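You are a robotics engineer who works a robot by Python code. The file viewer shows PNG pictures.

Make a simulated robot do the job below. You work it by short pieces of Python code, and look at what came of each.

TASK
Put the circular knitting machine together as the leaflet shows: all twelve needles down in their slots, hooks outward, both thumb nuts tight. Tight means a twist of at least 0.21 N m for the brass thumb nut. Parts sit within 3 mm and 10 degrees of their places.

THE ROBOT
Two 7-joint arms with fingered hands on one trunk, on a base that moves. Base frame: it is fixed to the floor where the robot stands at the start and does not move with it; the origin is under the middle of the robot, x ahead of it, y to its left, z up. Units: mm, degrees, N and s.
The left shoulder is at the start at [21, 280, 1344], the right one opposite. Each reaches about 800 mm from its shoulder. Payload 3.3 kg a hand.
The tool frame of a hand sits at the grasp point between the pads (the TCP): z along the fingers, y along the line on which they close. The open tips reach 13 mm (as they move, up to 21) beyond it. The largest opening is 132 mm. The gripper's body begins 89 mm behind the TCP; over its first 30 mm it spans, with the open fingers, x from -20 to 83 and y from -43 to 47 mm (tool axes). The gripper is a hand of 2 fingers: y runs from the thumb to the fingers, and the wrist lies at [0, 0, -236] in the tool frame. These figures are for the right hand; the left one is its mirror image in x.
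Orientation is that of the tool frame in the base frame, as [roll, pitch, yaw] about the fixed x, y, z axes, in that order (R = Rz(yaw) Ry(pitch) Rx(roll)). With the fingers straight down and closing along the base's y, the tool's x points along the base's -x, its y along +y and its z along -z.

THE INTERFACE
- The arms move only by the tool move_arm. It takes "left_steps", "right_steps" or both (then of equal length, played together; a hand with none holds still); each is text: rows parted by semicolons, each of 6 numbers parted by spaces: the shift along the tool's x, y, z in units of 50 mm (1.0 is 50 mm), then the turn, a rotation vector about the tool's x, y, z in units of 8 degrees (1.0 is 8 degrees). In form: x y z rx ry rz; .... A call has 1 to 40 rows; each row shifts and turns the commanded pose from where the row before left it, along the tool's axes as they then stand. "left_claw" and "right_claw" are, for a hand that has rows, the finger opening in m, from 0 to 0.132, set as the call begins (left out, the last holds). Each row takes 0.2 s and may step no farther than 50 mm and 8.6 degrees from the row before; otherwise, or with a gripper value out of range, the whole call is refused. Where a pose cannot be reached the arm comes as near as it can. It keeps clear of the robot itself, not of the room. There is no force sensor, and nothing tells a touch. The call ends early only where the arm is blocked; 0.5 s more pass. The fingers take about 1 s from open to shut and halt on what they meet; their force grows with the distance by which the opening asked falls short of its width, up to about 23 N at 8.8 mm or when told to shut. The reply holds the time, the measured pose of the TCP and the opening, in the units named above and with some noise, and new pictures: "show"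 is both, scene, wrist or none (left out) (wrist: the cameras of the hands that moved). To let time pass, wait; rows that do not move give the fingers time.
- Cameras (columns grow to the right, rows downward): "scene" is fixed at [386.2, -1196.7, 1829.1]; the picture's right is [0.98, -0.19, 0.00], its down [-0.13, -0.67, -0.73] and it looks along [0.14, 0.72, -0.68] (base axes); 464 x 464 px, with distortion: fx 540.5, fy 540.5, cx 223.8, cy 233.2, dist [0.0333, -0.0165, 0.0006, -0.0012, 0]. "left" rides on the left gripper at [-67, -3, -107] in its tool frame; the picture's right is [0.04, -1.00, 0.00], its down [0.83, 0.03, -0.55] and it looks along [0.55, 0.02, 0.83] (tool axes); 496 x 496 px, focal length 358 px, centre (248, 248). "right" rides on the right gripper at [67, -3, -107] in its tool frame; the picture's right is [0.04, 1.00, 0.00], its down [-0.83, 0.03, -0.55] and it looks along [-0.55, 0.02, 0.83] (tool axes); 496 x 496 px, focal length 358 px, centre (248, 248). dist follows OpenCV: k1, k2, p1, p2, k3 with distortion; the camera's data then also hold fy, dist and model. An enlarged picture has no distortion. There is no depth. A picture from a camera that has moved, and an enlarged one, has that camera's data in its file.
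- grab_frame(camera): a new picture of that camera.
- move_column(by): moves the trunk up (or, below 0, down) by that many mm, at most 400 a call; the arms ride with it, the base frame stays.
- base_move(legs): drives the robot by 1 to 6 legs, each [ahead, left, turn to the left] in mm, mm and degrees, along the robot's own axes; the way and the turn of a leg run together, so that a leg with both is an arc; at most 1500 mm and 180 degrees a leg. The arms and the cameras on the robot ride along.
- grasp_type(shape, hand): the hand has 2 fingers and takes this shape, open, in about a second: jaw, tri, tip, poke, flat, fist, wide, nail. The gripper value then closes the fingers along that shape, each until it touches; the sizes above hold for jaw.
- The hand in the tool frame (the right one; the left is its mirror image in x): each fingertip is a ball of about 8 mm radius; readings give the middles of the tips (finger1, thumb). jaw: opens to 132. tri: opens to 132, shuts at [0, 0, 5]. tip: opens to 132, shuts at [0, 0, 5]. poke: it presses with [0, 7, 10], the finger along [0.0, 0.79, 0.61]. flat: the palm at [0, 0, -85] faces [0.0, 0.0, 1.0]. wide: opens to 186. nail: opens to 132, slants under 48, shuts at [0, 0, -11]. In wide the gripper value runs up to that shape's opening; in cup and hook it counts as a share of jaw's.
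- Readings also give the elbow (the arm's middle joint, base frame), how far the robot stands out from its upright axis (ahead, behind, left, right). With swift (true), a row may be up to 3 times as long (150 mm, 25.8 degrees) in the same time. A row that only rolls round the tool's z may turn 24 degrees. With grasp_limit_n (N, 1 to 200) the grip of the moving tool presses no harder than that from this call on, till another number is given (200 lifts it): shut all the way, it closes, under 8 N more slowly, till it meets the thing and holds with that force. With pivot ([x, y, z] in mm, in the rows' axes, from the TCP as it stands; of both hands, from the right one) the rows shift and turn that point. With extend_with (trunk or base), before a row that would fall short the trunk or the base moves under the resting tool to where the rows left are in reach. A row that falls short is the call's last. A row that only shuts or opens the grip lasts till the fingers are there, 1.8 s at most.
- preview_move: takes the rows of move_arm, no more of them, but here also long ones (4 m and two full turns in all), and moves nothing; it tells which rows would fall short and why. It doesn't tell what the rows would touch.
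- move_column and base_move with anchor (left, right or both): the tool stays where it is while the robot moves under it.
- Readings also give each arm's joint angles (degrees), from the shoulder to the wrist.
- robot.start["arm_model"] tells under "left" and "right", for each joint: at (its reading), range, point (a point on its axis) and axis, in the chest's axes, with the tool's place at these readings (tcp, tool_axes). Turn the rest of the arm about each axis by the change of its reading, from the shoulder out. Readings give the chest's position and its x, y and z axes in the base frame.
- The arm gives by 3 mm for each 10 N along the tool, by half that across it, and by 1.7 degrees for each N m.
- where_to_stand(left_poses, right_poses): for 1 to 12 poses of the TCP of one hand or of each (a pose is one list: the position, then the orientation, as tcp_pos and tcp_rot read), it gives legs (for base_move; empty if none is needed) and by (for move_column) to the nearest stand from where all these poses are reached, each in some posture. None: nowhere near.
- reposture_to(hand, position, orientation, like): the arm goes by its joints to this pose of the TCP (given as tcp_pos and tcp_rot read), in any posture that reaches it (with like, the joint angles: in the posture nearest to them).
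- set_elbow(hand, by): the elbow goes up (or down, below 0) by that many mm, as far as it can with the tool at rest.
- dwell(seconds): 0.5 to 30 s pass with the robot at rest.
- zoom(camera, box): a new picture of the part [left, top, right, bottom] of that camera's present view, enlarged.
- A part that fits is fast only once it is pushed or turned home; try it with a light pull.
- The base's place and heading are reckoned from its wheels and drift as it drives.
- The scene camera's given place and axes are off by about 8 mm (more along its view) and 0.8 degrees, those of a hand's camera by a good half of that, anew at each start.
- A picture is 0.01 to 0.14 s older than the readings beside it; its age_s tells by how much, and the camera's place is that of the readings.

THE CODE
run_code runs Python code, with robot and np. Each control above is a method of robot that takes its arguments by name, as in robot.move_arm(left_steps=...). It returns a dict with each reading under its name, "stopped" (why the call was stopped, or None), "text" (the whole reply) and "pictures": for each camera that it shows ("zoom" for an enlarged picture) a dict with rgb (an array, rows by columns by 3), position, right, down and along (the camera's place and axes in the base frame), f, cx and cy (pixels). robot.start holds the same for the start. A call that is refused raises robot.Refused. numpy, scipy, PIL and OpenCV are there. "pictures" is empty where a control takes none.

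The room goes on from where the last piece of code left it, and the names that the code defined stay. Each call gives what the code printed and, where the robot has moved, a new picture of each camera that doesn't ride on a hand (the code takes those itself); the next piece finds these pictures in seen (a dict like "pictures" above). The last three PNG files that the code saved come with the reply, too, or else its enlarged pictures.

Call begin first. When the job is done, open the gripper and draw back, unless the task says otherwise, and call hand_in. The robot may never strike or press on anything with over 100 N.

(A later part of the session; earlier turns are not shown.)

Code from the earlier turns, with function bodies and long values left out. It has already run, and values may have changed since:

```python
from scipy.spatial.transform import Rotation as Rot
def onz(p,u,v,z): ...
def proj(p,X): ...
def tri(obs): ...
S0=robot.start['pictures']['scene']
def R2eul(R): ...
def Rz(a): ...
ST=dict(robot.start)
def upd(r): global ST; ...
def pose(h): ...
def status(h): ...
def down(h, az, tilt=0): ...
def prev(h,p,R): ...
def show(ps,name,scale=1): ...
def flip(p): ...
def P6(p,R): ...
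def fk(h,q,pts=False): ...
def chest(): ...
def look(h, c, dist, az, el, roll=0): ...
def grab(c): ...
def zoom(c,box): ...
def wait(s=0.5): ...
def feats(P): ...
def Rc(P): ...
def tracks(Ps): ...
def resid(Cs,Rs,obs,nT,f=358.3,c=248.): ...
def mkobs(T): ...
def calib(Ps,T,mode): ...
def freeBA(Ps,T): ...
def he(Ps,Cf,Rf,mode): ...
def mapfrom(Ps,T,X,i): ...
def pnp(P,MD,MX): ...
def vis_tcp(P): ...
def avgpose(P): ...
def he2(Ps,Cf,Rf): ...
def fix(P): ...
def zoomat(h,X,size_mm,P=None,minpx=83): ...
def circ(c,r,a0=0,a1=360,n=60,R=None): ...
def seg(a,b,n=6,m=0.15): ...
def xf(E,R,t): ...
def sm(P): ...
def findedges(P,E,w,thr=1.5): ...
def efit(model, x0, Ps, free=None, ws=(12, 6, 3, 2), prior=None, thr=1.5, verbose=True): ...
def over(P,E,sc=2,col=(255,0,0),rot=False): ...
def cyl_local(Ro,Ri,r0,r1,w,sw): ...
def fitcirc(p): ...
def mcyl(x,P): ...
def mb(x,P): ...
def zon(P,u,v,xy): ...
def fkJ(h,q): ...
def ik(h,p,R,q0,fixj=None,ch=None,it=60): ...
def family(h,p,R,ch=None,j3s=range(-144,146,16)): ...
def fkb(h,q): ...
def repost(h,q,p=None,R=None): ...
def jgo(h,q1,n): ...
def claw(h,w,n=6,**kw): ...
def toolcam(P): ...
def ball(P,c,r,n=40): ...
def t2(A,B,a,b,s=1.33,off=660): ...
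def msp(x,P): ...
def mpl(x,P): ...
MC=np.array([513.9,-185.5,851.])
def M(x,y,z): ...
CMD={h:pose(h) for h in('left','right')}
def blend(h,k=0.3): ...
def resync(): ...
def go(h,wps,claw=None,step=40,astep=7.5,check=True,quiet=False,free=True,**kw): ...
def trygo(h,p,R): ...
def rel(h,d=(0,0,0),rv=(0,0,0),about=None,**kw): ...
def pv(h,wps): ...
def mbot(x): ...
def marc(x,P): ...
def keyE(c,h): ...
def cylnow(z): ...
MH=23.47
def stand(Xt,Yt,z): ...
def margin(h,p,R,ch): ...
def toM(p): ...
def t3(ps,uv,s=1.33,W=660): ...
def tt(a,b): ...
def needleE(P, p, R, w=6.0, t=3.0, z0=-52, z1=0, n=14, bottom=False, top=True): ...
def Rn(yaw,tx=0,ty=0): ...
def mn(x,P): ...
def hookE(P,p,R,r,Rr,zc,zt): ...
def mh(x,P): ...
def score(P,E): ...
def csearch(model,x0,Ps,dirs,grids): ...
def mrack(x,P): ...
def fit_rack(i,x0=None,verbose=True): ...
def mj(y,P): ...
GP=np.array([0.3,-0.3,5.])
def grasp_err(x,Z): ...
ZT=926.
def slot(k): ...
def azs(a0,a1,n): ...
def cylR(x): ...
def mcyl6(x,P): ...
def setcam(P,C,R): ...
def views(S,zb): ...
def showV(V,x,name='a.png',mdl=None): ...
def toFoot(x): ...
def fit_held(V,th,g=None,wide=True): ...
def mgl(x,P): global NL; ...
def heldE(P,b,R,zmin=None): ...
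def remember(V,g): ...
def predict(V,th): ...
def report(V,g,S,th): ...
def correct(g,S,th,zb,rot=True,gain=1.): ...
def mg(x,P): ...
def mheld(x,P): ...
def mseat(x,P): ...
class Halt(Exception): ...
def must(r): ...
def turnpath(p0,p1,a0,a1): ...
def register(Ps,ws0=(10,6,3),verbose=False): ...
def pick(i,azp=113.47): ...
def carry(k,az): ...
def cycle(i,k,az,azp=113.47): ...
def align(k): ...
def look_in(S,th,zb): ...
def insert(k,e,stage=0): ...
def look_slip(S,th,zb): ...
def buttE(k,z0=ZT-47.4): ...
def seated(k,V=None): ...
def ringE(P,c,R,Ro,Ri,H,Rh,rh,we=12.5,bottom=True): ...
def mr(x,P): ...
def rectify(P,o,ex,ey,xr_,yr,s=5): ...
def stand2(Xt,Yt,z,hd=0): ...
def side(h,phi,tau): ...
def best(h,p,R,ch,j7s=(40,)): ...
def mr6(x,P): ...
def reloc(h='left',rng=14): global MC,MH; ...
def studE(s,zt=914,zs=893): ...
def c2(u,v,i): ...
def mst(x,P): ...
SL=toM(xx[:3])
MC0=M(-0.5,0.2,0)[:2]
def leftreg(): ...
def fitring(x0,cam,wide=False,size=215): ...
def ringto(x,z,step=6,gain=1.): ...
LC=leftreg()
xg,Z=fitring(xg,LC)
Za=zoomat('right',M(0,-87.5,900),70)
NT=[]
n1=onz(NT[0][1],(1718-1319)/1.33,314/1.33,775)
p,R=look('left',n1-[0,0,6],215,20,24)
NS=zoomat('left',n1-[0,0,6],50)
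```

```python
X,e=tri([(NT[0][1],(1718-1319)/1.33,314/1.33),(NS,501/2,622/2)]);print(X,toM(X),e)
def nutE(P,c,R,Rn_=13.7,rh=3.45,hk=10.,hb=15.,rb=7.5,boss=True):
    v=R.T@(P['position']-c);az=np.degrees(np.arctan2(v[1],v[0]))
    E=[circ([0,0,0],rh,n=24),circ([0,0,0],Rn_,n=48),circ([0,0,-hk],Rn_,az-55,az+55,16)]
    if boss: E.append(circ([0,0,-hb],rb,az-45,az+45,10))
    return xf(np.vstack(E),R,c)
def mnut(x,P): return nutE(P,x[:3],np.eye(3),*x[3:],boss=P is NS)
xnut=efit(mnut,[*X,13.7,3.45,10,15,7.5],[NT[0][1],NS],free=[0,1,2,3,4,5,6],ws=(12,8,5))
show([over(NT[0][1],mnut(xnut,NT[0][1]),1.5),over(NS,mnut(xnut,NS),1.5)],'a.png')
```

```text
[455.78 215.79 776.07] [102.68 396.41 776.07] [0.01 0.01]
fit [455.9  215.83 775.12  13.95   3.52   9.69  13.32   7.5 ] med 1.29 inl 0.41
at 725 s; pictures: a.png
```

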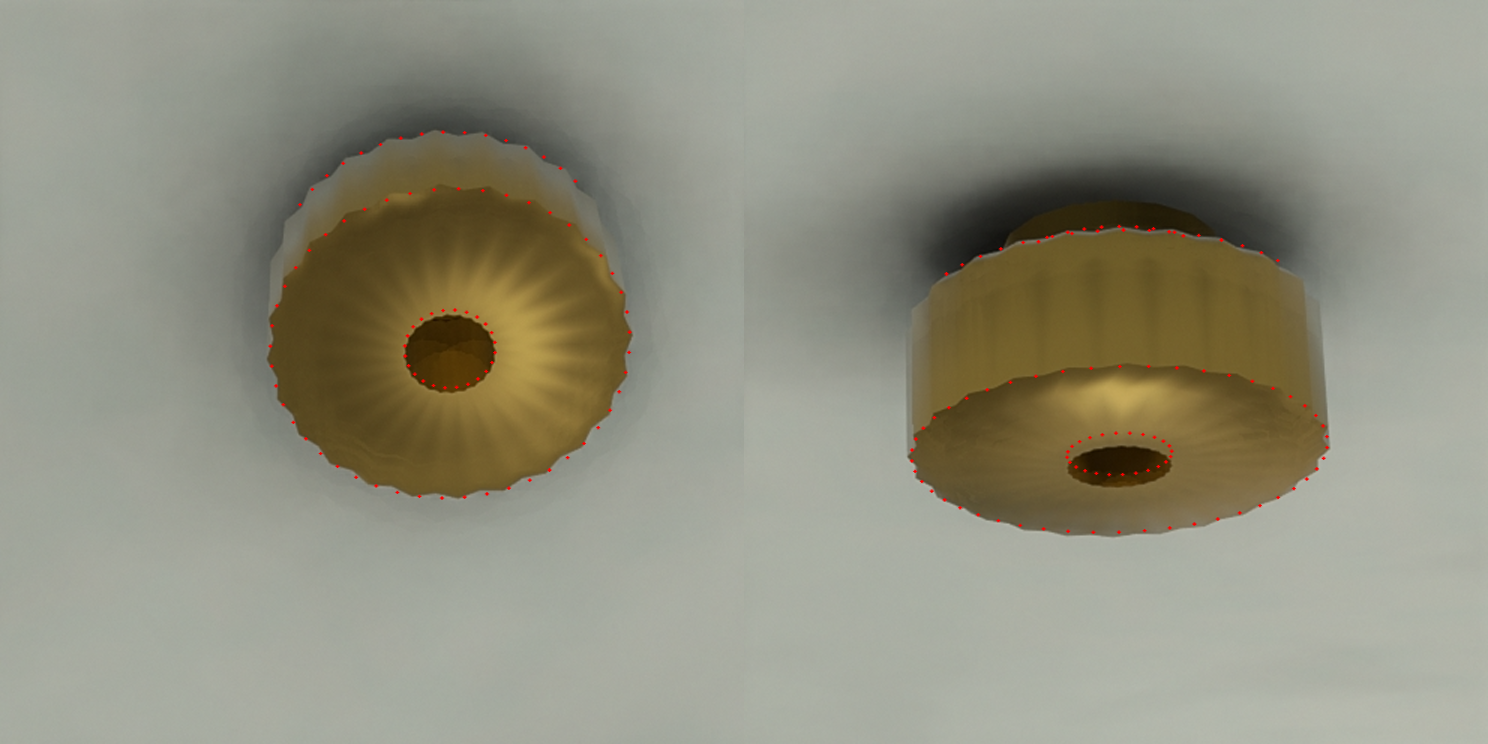

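```python
def nutE(P,c,R,boss=False,top=True):
    # c: middle of the head's upper rim
    v=R.T@(P['position']-c);az=np.degrees(np.arctan2(v[1],v[0]))
    E=[circ([0,0,1.0],3.5,n=24),circ([0,0,0],13.9,n=48),circ([0,0,-9.7],13.9,az-50,az+50,16)]
    if boss: E.append(circ([0,0,-14.1],7.7,az-40,az+40,8))
    return xf(np.vstack(E),R,c)
def mnut6(x,P): return nutE(P,x[:3],Rn(0,x[3],x[4]))
def fitnut(h,x0,free=(0,1),rng=3,size=55,verbose=True):
    P=grab(h);Z=zoomat(h,np.array(x0[:3])-[0,0,4],size,P,minpx=120);x=np.array(x0,float)
    if rng: x=csearch(mnut6,x,[Z],np.eye(5)[:2],[np.arange(-rng,rng+.01,.4)]*2)
    x=efit(mnut6,x,[Z],free=free,ws=(5,4,3),verbose=verbose);return x,Z
Rg=down('left',-20);nz=np.r_[xnut[:3],0,0]
r=must(go('left',[(CMD['left'][0]+[0,0,50],None),([*nz[:2],830],Rg),([*nz[:2],800],Rg,15)],claw=42));wait()
nz,Z=fitnut('left',nz,free=(0,1,2));print(Z['tR'].T@(nz[:3]-Z['tp']),ST['left_fingertips'])
Zf=toolcam(zoom('left',[150,130,350,330]));show([over(Z,mnut6(nz,Z),1.5),over(Zf,np.vstack([ball(Zf,[0,s*(ST['left_opening']/2+8.3)-.3,5],8) for s in(-1,1)]),1.5)],'a.png')
```

```text
left t=727.3 pos=[458.1, 217.6, 799.9] rot=[-180.0, -0.3, -20.1] open=41.1 j=[70.0, 13.2, -114.0, 18.9, -59.9, 18.7, -27.1] stop=None err [ 2.2   1.77 -0.1 ] [-0.1  -0.28 -0.1 ]
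fit [455.34 215.55 773.75   0.     0.  ] med 0.32 inl 0.66
[-2.    2.88 26.86] [[0.4, 28.7, 5.0], [-0.2, -29.9, 4.2]]
at 728 s; pictures: scene, a.png
```

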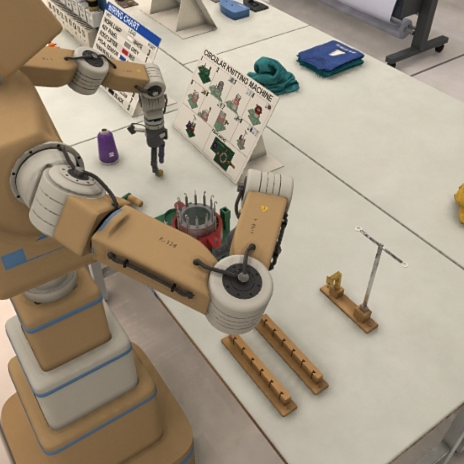

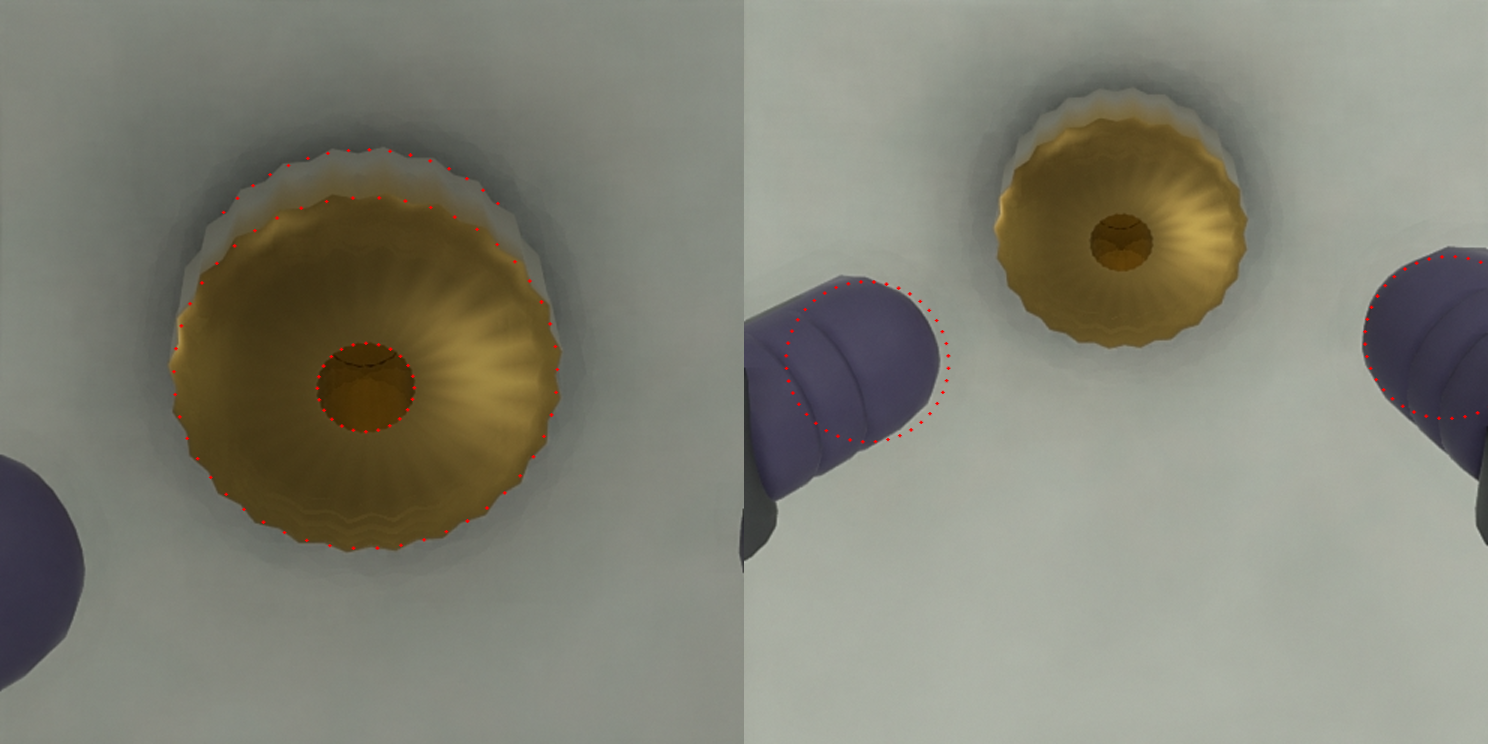

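```python
GPL=np.array([-0.3,0.2,5.])
r=must(go('left',[([*nz[:2],900],Rg)],quiet=True));r=must(go('right',[(CMD['right'][0]+[0,0,40],None)],quiet=True))
r=upd(robot.move_column(by=-80));wait();resync()
def picknut(nz,Rg,h='left',gp=None):
    gp=GPL if gp is None else gp
    nz=np.array(nz,float);nz[2]=775.1
    must(go(h,[([*nz[:2],800],Rg,15)],claw=40));wait()
    for it in range(4):
        nz,Z=fitnut(h,nz,free=(0,1),rng=4 if it==0 else 2.4)
        e=nz[:3]+[0,0,-3]-(Z['tp']+Z['tR']@gp);print(Z['tR'].T@e)
        if np.abs(e[:2]).max()<0.6 and abs(e[2])<1: break
        must(rel(h,e*(1 if it==0 else .8),step=6,quiet=True));wait()
    return nz,Z
nz,Z=picknut(nz,Rg);print(status('left'))
claw('left',30,3);claw('left',10,6,grasp_limit_n=15);print(ST['left_opening'],ST['left_fingertips'])
must(rel('left',[0,0,25],step=5));wait()
x,Z2=fitnut('left',nz+[0,0,25,0,0],free=range(5));print(Z2['tR'].T@(x[:3]-Z2['tp']))
show([over(Z,mnut6(nz,Z),1.5),over(Z2,mnut6(x,Z2),1.5)],'a.png')
```

```text
left t=732.9 pos=[456.9, 216.8, 800.7] rot=[-179.9, 0.0, -20.0] open=39.5 j=[75.9, 27.3, -89.3, 43.9, -75.7, -4.8, -26.3] stop=None err [1.56 1.25 0.7 ] [ 0.09 -0.03 -0.  ]
fit [455.03 216.04 775.1    0.     0.  ] med 0.76 inl 0.60
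[-1.17  1.3  23.72]
fit [455.36 214.91 775.1    0.     0.  ] med 0.91 inl 0.56
[-0.16  0.67 -0.5 ]
left t=734.9 pos=[455.9, 216.2, 775.7] rot=[-179.9, 0.0, -20.0] open=39.5 j=[73.4, 25.4, -90.6, 39.4, -72.3, -3.8, -28.6] stop=None
25.5 [[0.8, 18.9, 4.6], [-0.6, -21.2, 4.2]]
left t=739.6 pos=[455.7, 215.3, 800.5] rot=[-179.8, -0.1, -20.0] open=25.5 j=[75.8, 28.1, -88.7, 45.5, -76.1, -5.5, -25.6] stop=None err [ 1.44  0.17 -0.99] [ 0.13 -0.15  0.  ]
fit [454.39 216.49 798.71  -0.83  -1.03] med 0.40 inl 0.72
[-1.67 -0.5   2.75]
at 740 s; pictures: scene, a.png
```

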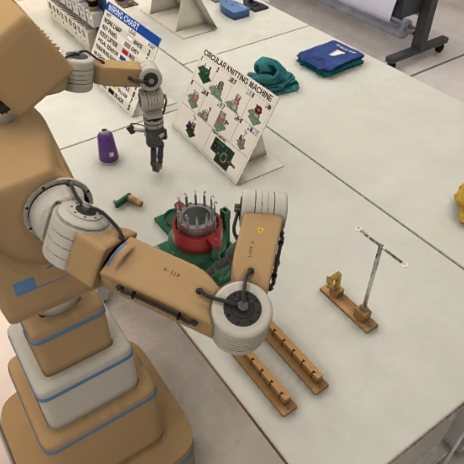

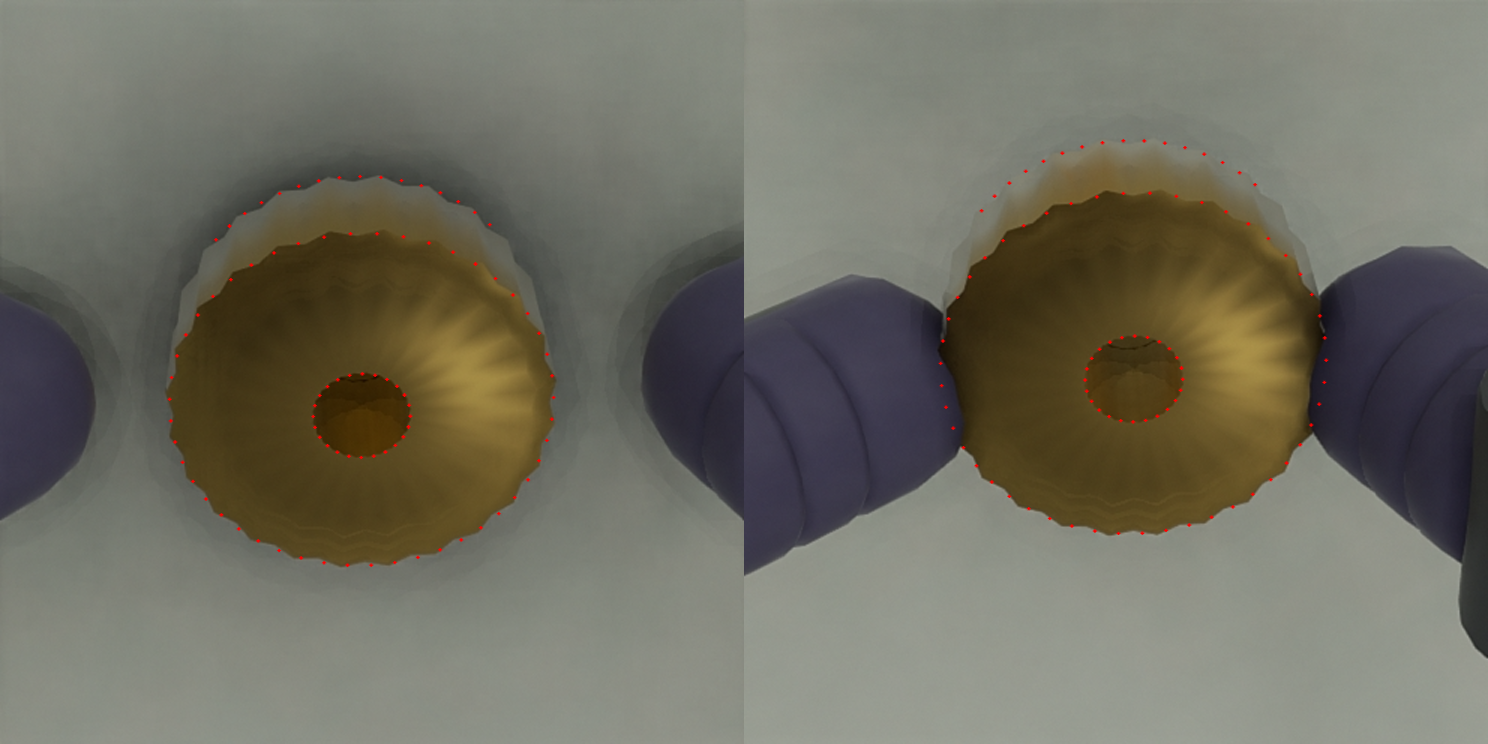

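```python
must(go('left',[([*nz[:2],930],Rg,25),(M(0,300,950),down('left',MH-90),30)]))
r=upd(robot.move_column(by=90));resync()
must(go('right',[(M(-20,-300,1080),down('right',MH+30,10))]))
r=upd(robot.base_move(legs=[[40,-80,0]]));print(ST['robot x, y, heading'],r['stopped']);wait();resync();print(toM(ST['chest position']),toM(CMD['left'][0]))
Rs_=down('left',MH-90)
must(go('left',[(M(0,130,1010),Rs_,25)]));wait()
P,Z,x=reloc();show([P,over(Z,mcyl6(x,Z),1)],'a.png',2)
```

```text
left t=743.9 pos=[400.0, 86.0, 949.7] rot=[179.7, -0.3, -67.1] open=24.2 j=[112.2, 33.8, -115.8, 108.9, -71.1, 12.3, -15.9] stop=None err [ 0.97 -0.87 -0.3 ] [-0.39  0.16 -0.14]
right t=747.3 pos=[615.7, -473.8, 1080.6] rot=[-180.0, 10.0, -126.6] open=136.2 j=[107.2, 60.5, -95.9, 118.1, -84.9, 6.9, 26.9] stop=None err [ 0.23 -0.72  0.6 ] [-0.   -0.    0.36]
[208.9, -351.5, 22.2] None
[-337.13  -29.83 1318.9 ] [  40.41  219.81 1039.5 ]
left t=751.1 pos=[465.7, -70.4, 1009.9] rot=[-180.0, 0.1, -67.0] open=24.1 j=[105.8, 19.5, -111.6, 113.4, -69.5, 6.9, 3.3] stop=None err [ 0.13 -0.84 -0.1 ] [ 0.09  0.04 -0.04]
fit [ 516.1  -189.06  926.78   23.13    0.      0.  ] med 0.20 inl 0.71
shift [-0.36  0.13  0.78  0.08  0.    0.  ]
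at 752 s; pictures: scene, a.png
```

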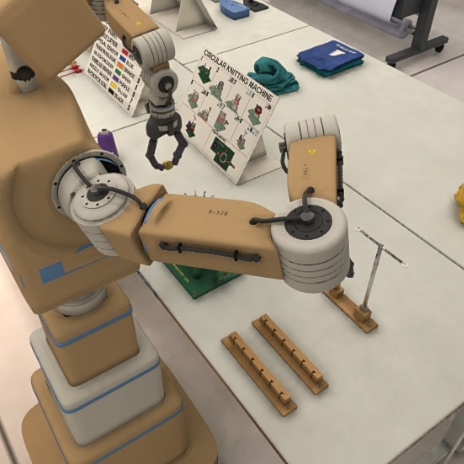

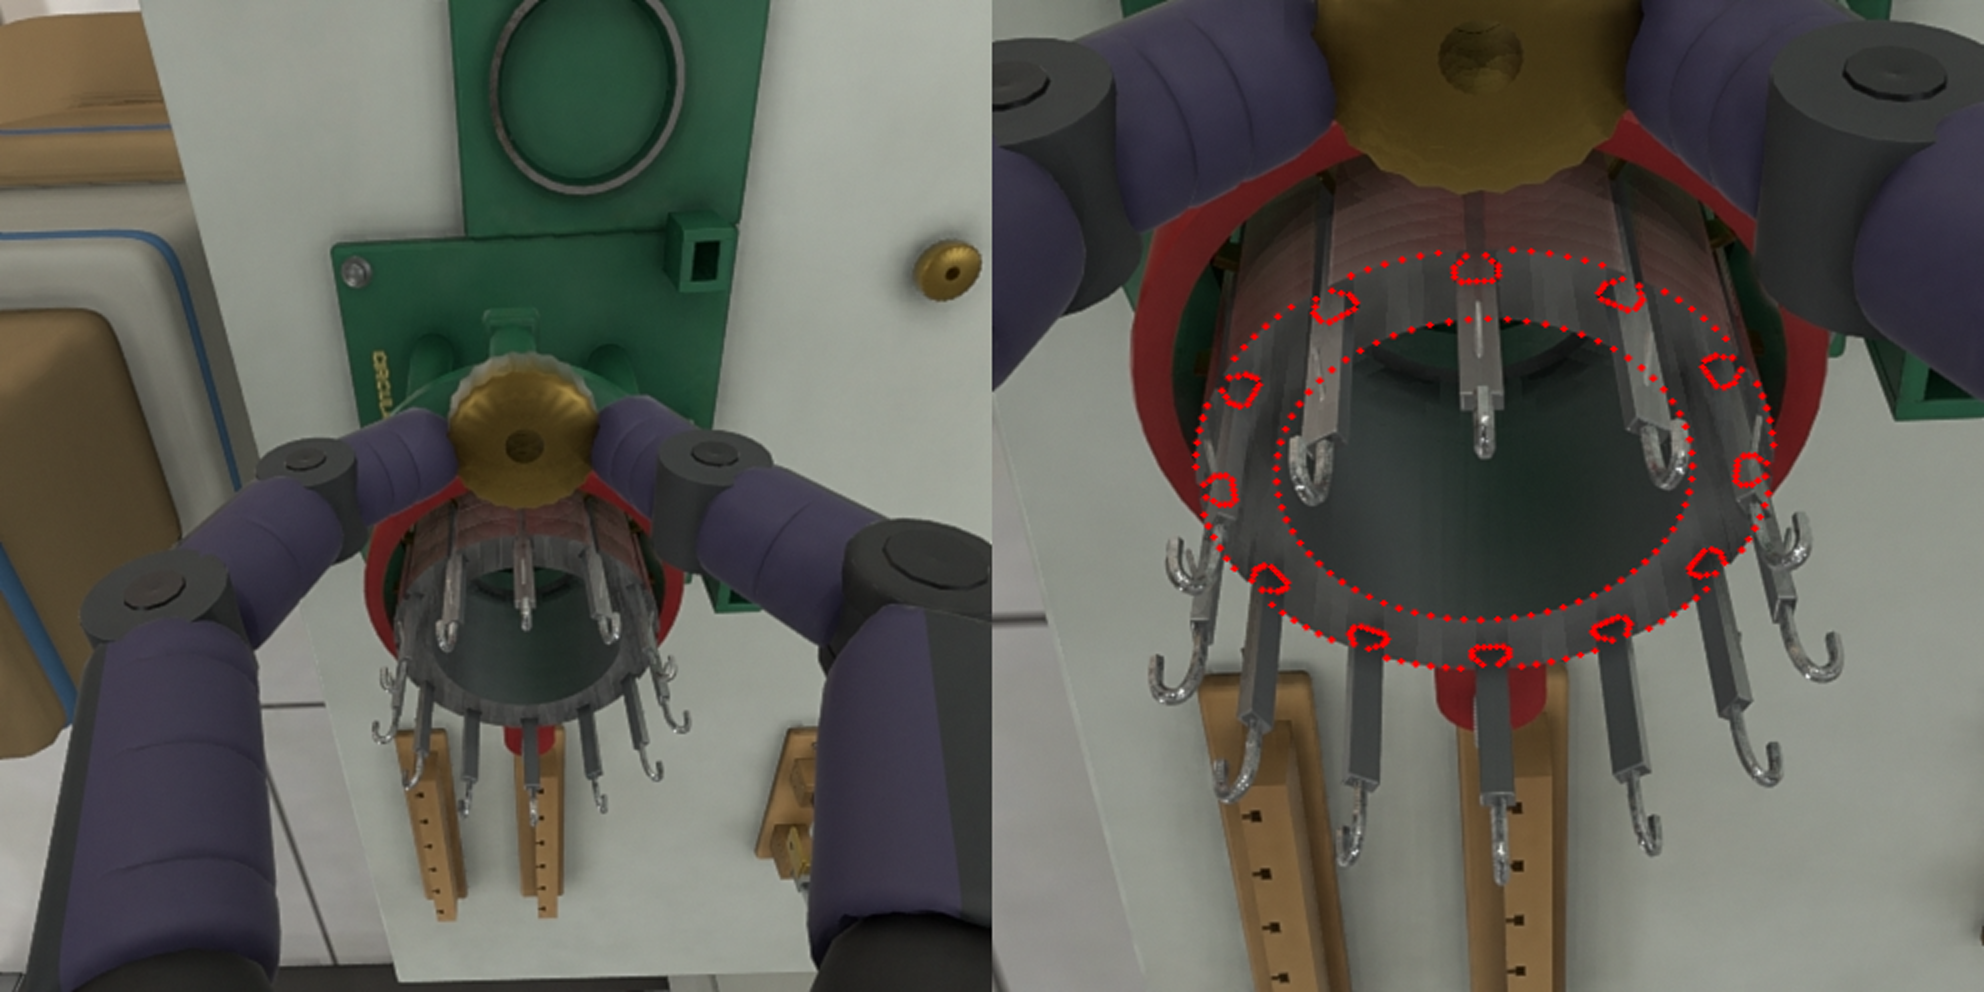

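```python
def heldnut(h,cam=None,inh=None,rng=2.4):
    P=grab(h);F=fix(P) if cam is None else cam;c=F['tp']+F['tR']@(NH[h] if inh is None else inh)
    Z=zoomat(h,fix(P)['tp']+fix(P)['tR']@[0,0,5],52,P,minpx=120);Z=setcam(Z,F['position'],Rc(F));x=np.r_[c,0,0]
    if rng: x=csearch(mnut6,x,[Z],np.eye(5)[:2],[np.arange(-rng,rng+.01,.4)]*2)
    x=efit(mnut6,x,[Z],ws=(5,4,3),verbose=False);NH[h]=F['tR'].T@(x[:3]-F['tp']);return x,Z
NH={'left':np.array([-1.7,-.5,2.7])}
x,Z=heldnut('left');print(NH,x[3:],efit.inl)
STL=M(*SL);must(go('left',[(STL+[0,0,14+35]-Rs_@NH['left'],Rs_,15)]));wait()
p,R=pose('left');u=proj(S0,p+[0,0,40])[0];Zs=zoom('scene',[u[0]-38,u[1]-38,u[0]+38,u[1]+38])
show([rectify(Zs,p,R[:,1],-R[:,2],(-80,80),(-30,110)),grab('left')],'a.png')
```

```text
{'left': array([-2.27, -0.77,  2.56])} [-2.02  0.03] 0.6818181818181818
left t=753.1 pos=[482.1, -111.2, 967.6] rot=[-180.0, 0.1, -67.1] open=24.4 j=[99.1, 10.0, -112.8, 104.9, -67.4, 2.9, 4.6] stop=None err [ 0.47  0.23 -0.04] [ 0.09  0.04 -0.14]
at 754 s; pictures: scene, a.png
```

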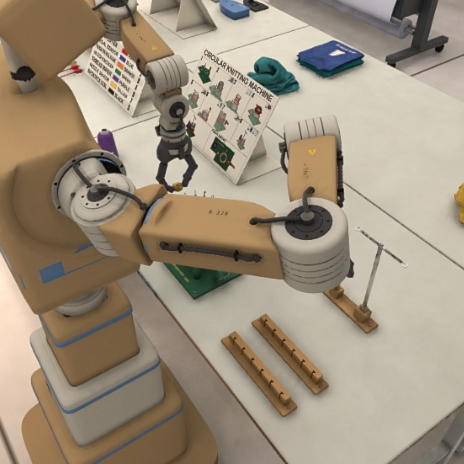

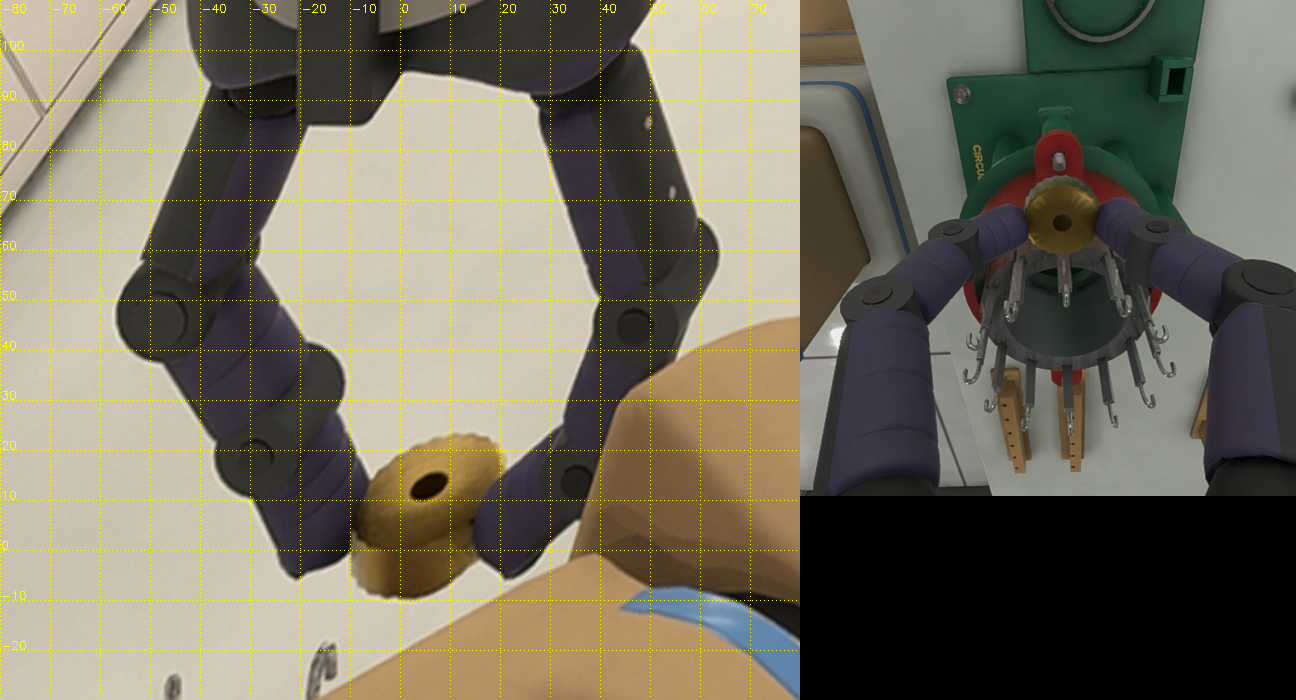

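```python
RINGX=np.r_[M(-0.3,0.5,904.1),MH+90,0,0]
def regcam(h):
    P=grab(h);(Zr,),d=register([zoomat(h,M(0,0,930),150,P)],ws0=(12,6,3));return Zr
def nutstep(h,ST_,zb,gain=1.,move=True,step=4):
    cam=regcam(h);x,Z=heldnut(h,cam,rng=1.2);R=Rn(0,x[3],x[4]);b=x[:3]+R@[0,0,-14.1];e=b-ST_
    print(' boss-stud',Rz(-MH)@e,'tilt',x[3:],'in hand',NH[h],'inl %.2f'%efit.inl)
    if move:
        rv=-np.r_[x[3:],0] if np.abs(x[3:]).max()>0.6 else np.zeros(3);p,Rc_=CMD[h]
        must(rel(h,np.r_[-e[:2]*gain,zb-e[2]],rv,p+Rc_@(NH[h]+[0,0,14.1]),step=step,astep=2,quiet=True));wait()
    return e,x,Z,cam
cam=regcam('left');Zt=setcam(zoomat('left',STL,40),cam['position'],Rc(cam))
xx=efit(mst,[*STL,2],[Zt],free=[0,1],ws=(6,3,2));print(toM(xx[:3]),SL)
e,x,Z,cam=nutstep('left',STL,5,step=8)
e,x,Z,cam=nutstep('left',STL,2,.7)
e,x,Z,cam=nutstep('left',STL,2,move=False)
show([over(Zt,mst(xx,0),1),over(Z,mnut6(x,Z),1),over(cam,mcyl6(np.r_[MC[:2],ZT,MH,0,0],0),1)],'a.png',1.33)
```

```text
fit [ 481.5  -109.01  916.08    2.  ] med 0.39 inl 1.00
[ -0.38  87.6  916.08] [ -0.44  87.6  916.08]
 boss-stud [-0.73 -1.71 36.14] tilt [-1.77  0.54] in hand [-2.45 -0.78  2.4 ] inl 0.77
 boss-stud [-0.29 -0.46  5.04] tilt [-0.55 -0.69] in hand [-2.39 -0.77  2.58] inl 0.78
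 boss-stud [0.36 0.48 1.15] tilt [-0.07 -0.23] in hand [-2.38 -0.77  2.62] inl 0.77
at 756 s; pictures: scene, a.png
```

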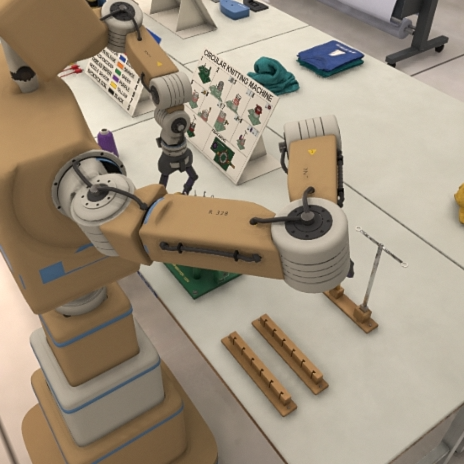

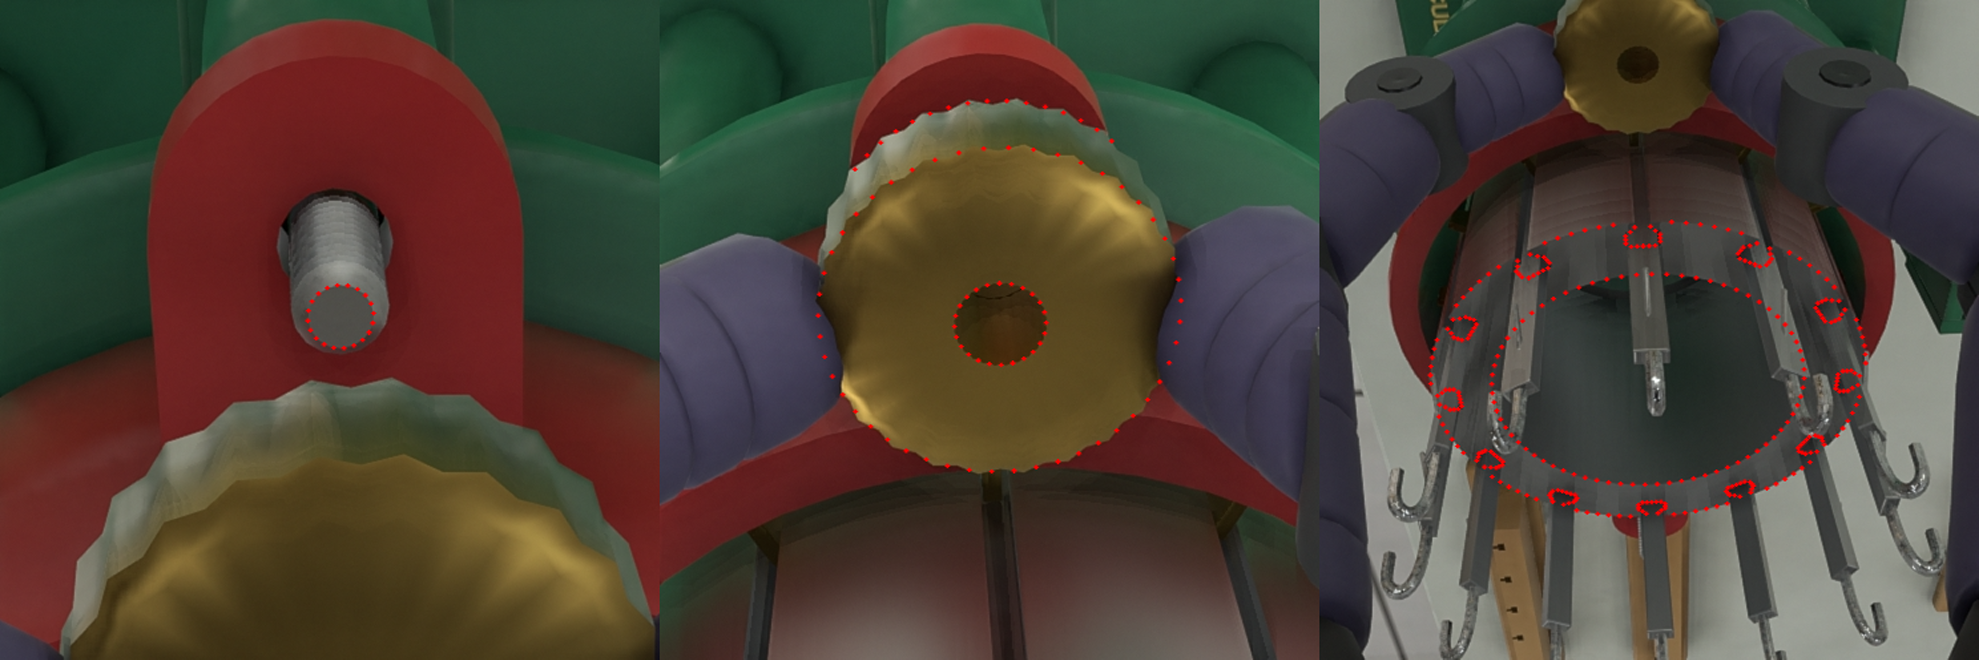

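```python
must(rel('left',np.r_[-e[:2]*.6,-3],step=1,quiet=True));wait();e,x,Z,cam=nutstep('left',STL,0,move=False);print(status('left'),CMD['left'][0])
must(rel('left',np.r_[-e[:2]*.5,-2.5],step=1,quiet=True));wait();e,x,Z,cam=nutstep('left',STL,0,move=False);print(status('left'),CMD['left'][0])
show([over(Z,mnut6(x,Z),1.5)],'a.png')
```

```text
boss-stud [ 0.34 -0.19 -1.53] tilt [-1.57 -0.92] in hand [-2.46 -0.77  2.65] inl 0.74
left t=757.7 pos=[481.7, -110.3, 930.6] rot=[-179.1, 2.0, -67.1] open=24.4 j=[94.3, 7.2, -116.0, 100.7, -66.2, -1.7, 3.4] stop=None [ 481.79 -110.14  930.32]
 boss-stud [-0.33 -0.61 -4.32] tilt [-3.87 -2.24] in hand [-2.62 -0.81  2.61] inl 0.77
left t=759.1 pos=[481.1, -111.9, 928.9] rot=[-179.1, 2.0, -67.1] open=24.4 j=[93.9, 7.1, -116.2, 100.7, -66.0, -2.1, 3.4] stop=None [ 481.6  -110.12  927.82]
at 759 s; pictures: scene, a.png
```

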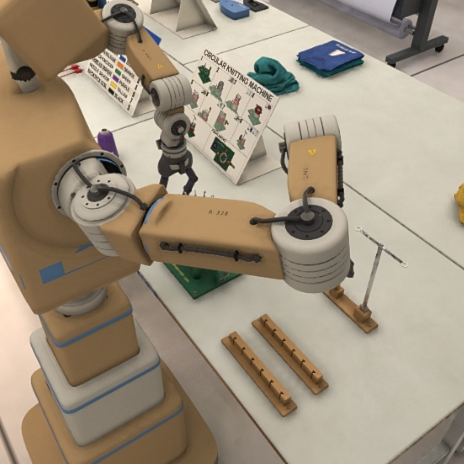

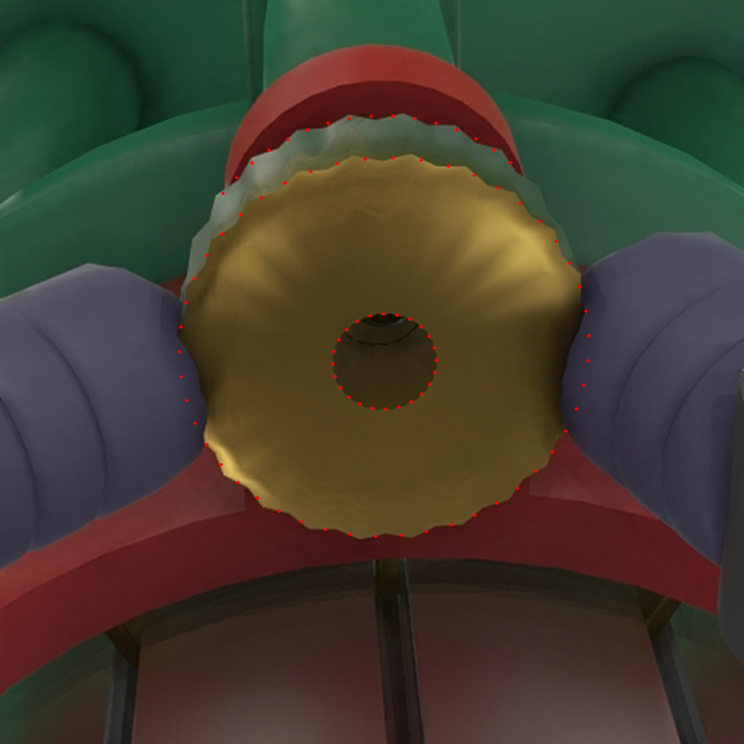

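```python
must(rel('left',Rz(MH)@[0.2,-1.0,0],step=1,quiet=True));wait();e,x,Z,cam=nutstep('left',STL,0,move=False);print(status('left'),CMD['left'][0])
Zh=setcam(zoomat('left',x[:3],20),cam['position'],Rc(cam))
show([over(Z,mnut6(x,Z),1.5),over(Zh,np.vstack([circ(STL,2,n=20),circ(STL-[0,0,1],3,n=30)]),1.5)],'a.png')
```

```text
boss-stud [-0.4  -1.06 -4.26] tilt [ 2.27 -2.46] in hand [-2.39  0.19  2.76] inl 0.74
left t=760.3 pos=[481.4, -111.9, 927.8] rot=[-179.1, 2.0, -67.1] open=24.0 j=[93.9, 6.8, -116.1, 100.4, -66.1, -2.0, 3.5] stop=None [ 482.17 -110.96  927.82]
at 760 s; pictures: scene, a.png
```

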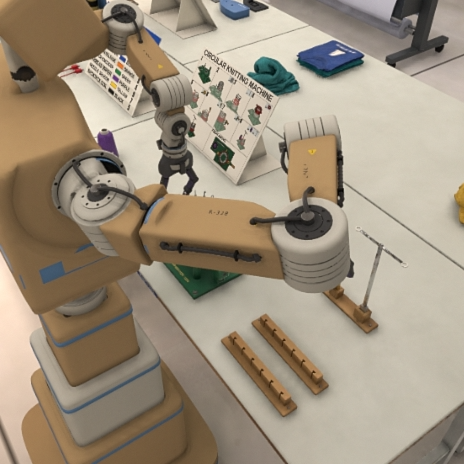

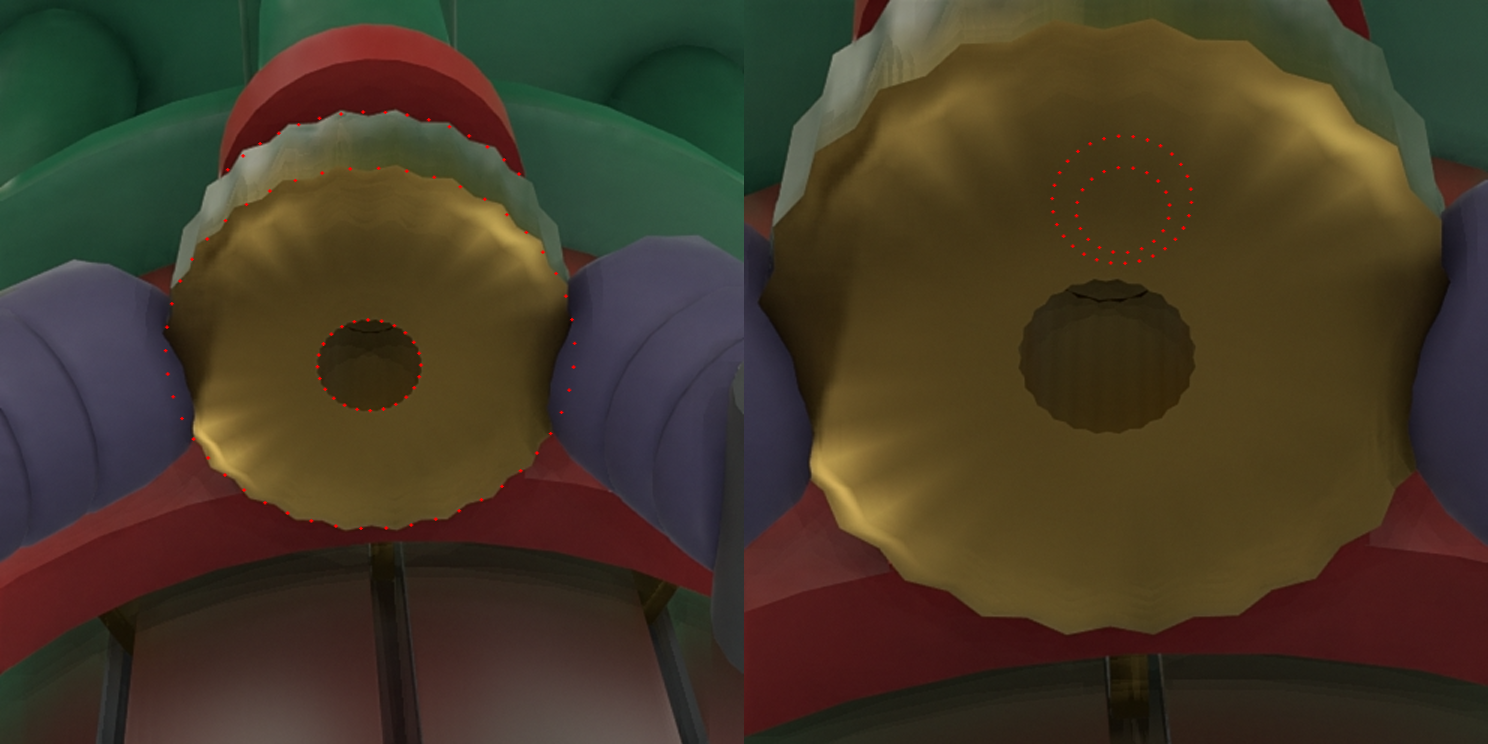

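```python
claw('left',27,3);claw('left',35,3);wait()
e,x,Z,cam=nutstep('left',STL,0,move=False);print(status('left'))
show([over(Z,mnut6(x,Z),1.5)],'a.png')
```

```text
boss-stud [-0.32 -0.94 -4.42] tilt [ 3.49 -2.26] in hand [-2.3  -0.02  3.1 ] inl 0.16
left t=762.6 pos=[481.2, -112.0, 928.0] rot=[-179.1, 2.0, -67.1] open=34.6 j=[93.9, 6.8, -116.1, 100.4, -66.1, -1.9, 3.5] stop=None
at 763 s; pictures: scene, a.png
```

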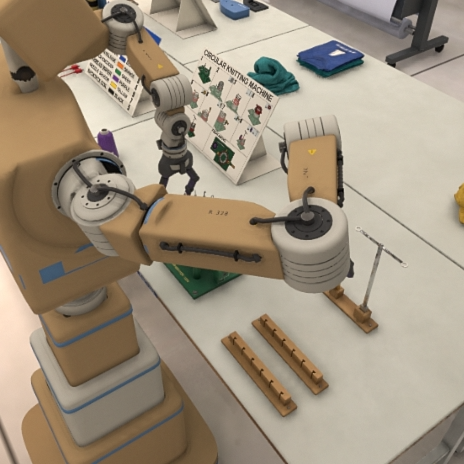

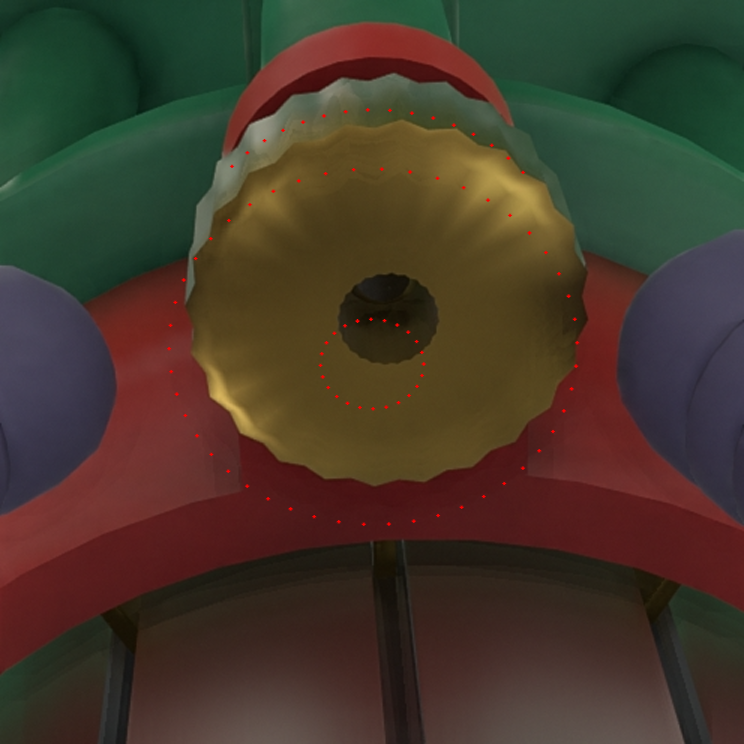

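```python
def onstud(h,ST_,z0=None,verbose=True):
    cam=regcam(h);Z=setcam(zoomat(h,ST_+[0,0,3],52,minpx=120),cam['position'],Rc(cam));x=np.r_[ST_[:2],ST_[2]+5 if z0 is None else z0,0,0]
    x=csearch(mnut6,x,[Z],np.eye(5)[:3],[np.arange(-1.2,1.3,.4)]*2+[np.arange(-5,5.1,.7)])
    x=efit(mnut6,x,[Z],ws=(5,4,3),verbose=False);b=x[:3]+Rn(0,x[3],x[4])@[0,0,-14.1];inl=efit.inl
    y=efit(mnut6,np.r_[ST_[:2],x[2],0,0],[Z],free=[2],ws=(8,5,3),verbose=False)
    if verbose: print(' boss-stud',Rz(-MH)@(b-ST_),'tilt',x[3:],'rim z %.2f (on axis %.2f)'%(x[2],y[2]),'inl %.2f'%inl,'in hand',cam['tR'].T@(x[:3]-cam['tp']))
    return x,Z,cam
x,Z,cam=onstud('left',STL);show([over(Z,np.vstack([mnut6(x,Z),circ(STL,2,n=20)]),1.5)],'a.png')
```

```text
boss-stud [  0.16  -1.33 -10.72] tilt [-0.2   0.15] rim z 919.46 (on axis 919.63) inl 0.68 in hand [-2.3  -1.29  9.37]
at 763 s; pictures: a.png
```

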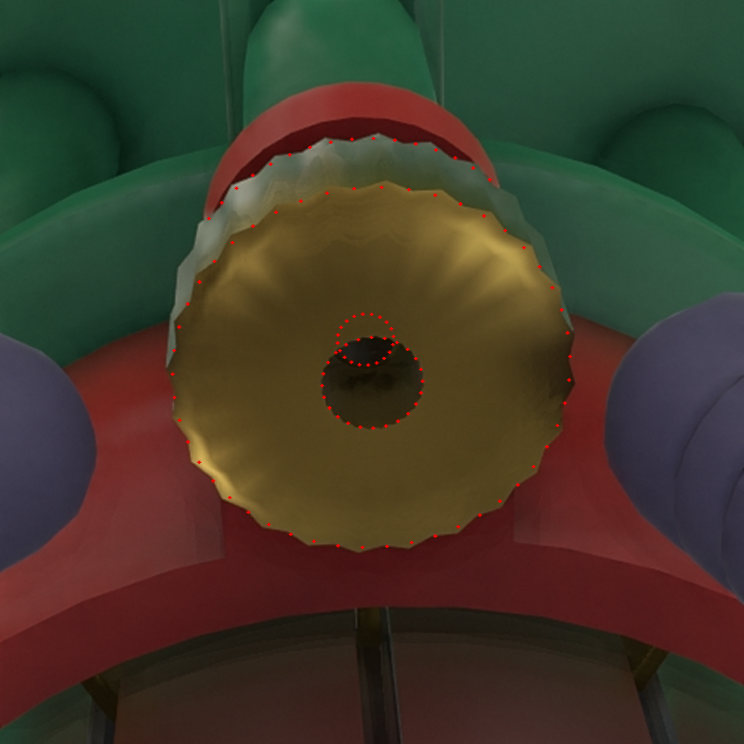

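```python
def nutE(P,c,R,boss=False,top=True):
    v=R.T@(P['position']-c);az=np.degrees(np.arctan2(v[1],v[0]))
    E=[circ([0,0,1.0],3.46,n=24),circ([0,0,0],13.75,n=48),circ([0,0,-9.6],13.75,az-50,az+50,16)]
    return xf(np.vstack(E),R,c)
GPS={'left':GPL,'right':GP}
def center(h,ST_,az,rim,tol=0.5):
    R=down(h,az);tgt=np.r_[ST_[:2],rim-4.2]
    must(go(h,[(tgt-R@GPS[h],R,4)],quiet=True,free=False));wait()
    for it in range(4):
        cam=regcam(h);e=tgt-(cam['tp']+cam['tR']@GPS[h]);rv=np.degrees(Rot.from_matrix(R@cam['tR'].T).as_rotvec());print('  centre err',e,rv)
        if np.abs(e[:2]).max()<tol and abs(e[2])<0.8: break
        must(rel(h,e*0.75,rv*(np.abs(rv)>0.3),quiet=True));wait()
def roll(h,deg,dz=0,astep=7.8,**kw):
    p,R=CMD[h];return must(rel(h,[0,0,dz],[0,0,deg],p+R@GPS[h],astep=astep,quiet=True,**kw))
def nutpic(h):
    return toolcam(zoom(h,[175,140,335,300]))
center('left',STL,MH-90,921.2)
x,Z,cam=onstud('left',STL)
roll('left',38);a=nutpic('left')
claw('left',10,5,grasp_limit_n=15);b=nutpic('left');print(status('left'))
roll('left',-76,-0.6);wait();c=nutpic('left');print(status('left'),R2eul(CMD['left'][1]))
claw('left',35,4);d=nutpic('left');roll('left',38);wait()
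x,Z,cam=onstud('left',STL);show([a,b,c,d],'a.png')
```

```text
centre err [ 0.72  1.13 -0.76] [ 0.13 -0.12  0.21]
  centre err [ 0.24  0.38 -0.71] [ 0.04 -0.1   0.19]
 boss-stud [ 0.05 -0.5  -9.06] tilt [-0.06 -0.04] rim z 921.12 (on axis 921.93) inl 0.66 in hand [-0.06 -0.22  1.61]
left t=767.8 pos=[481.2, -108.8, 921.4] rot=[180.0, -0.4, -28.7] open=23.7 j=[89.3, 11.0, -111.2, 99.6, -68.7, -4.9, 37.1] stop=None
left t=770.8 pos=[481.4, -108.3, 920.0] rot=[-179.9, 0.2, -104.9] open=23.4 j=[97.5, 7.1, -122.5, 101.4, -57.7, 0.9, -34.4] stop=None [-180.      0.   -104.87]
 boss-stud [ 0.16  0.01 -8.29] tilt [-0.22 -0.2 ] rim z 921.89 (on axis 921.81) inl 0.86 in hand [-1.08  0.01 -0.63]
at 774 s; pictures: scene, a.png
```

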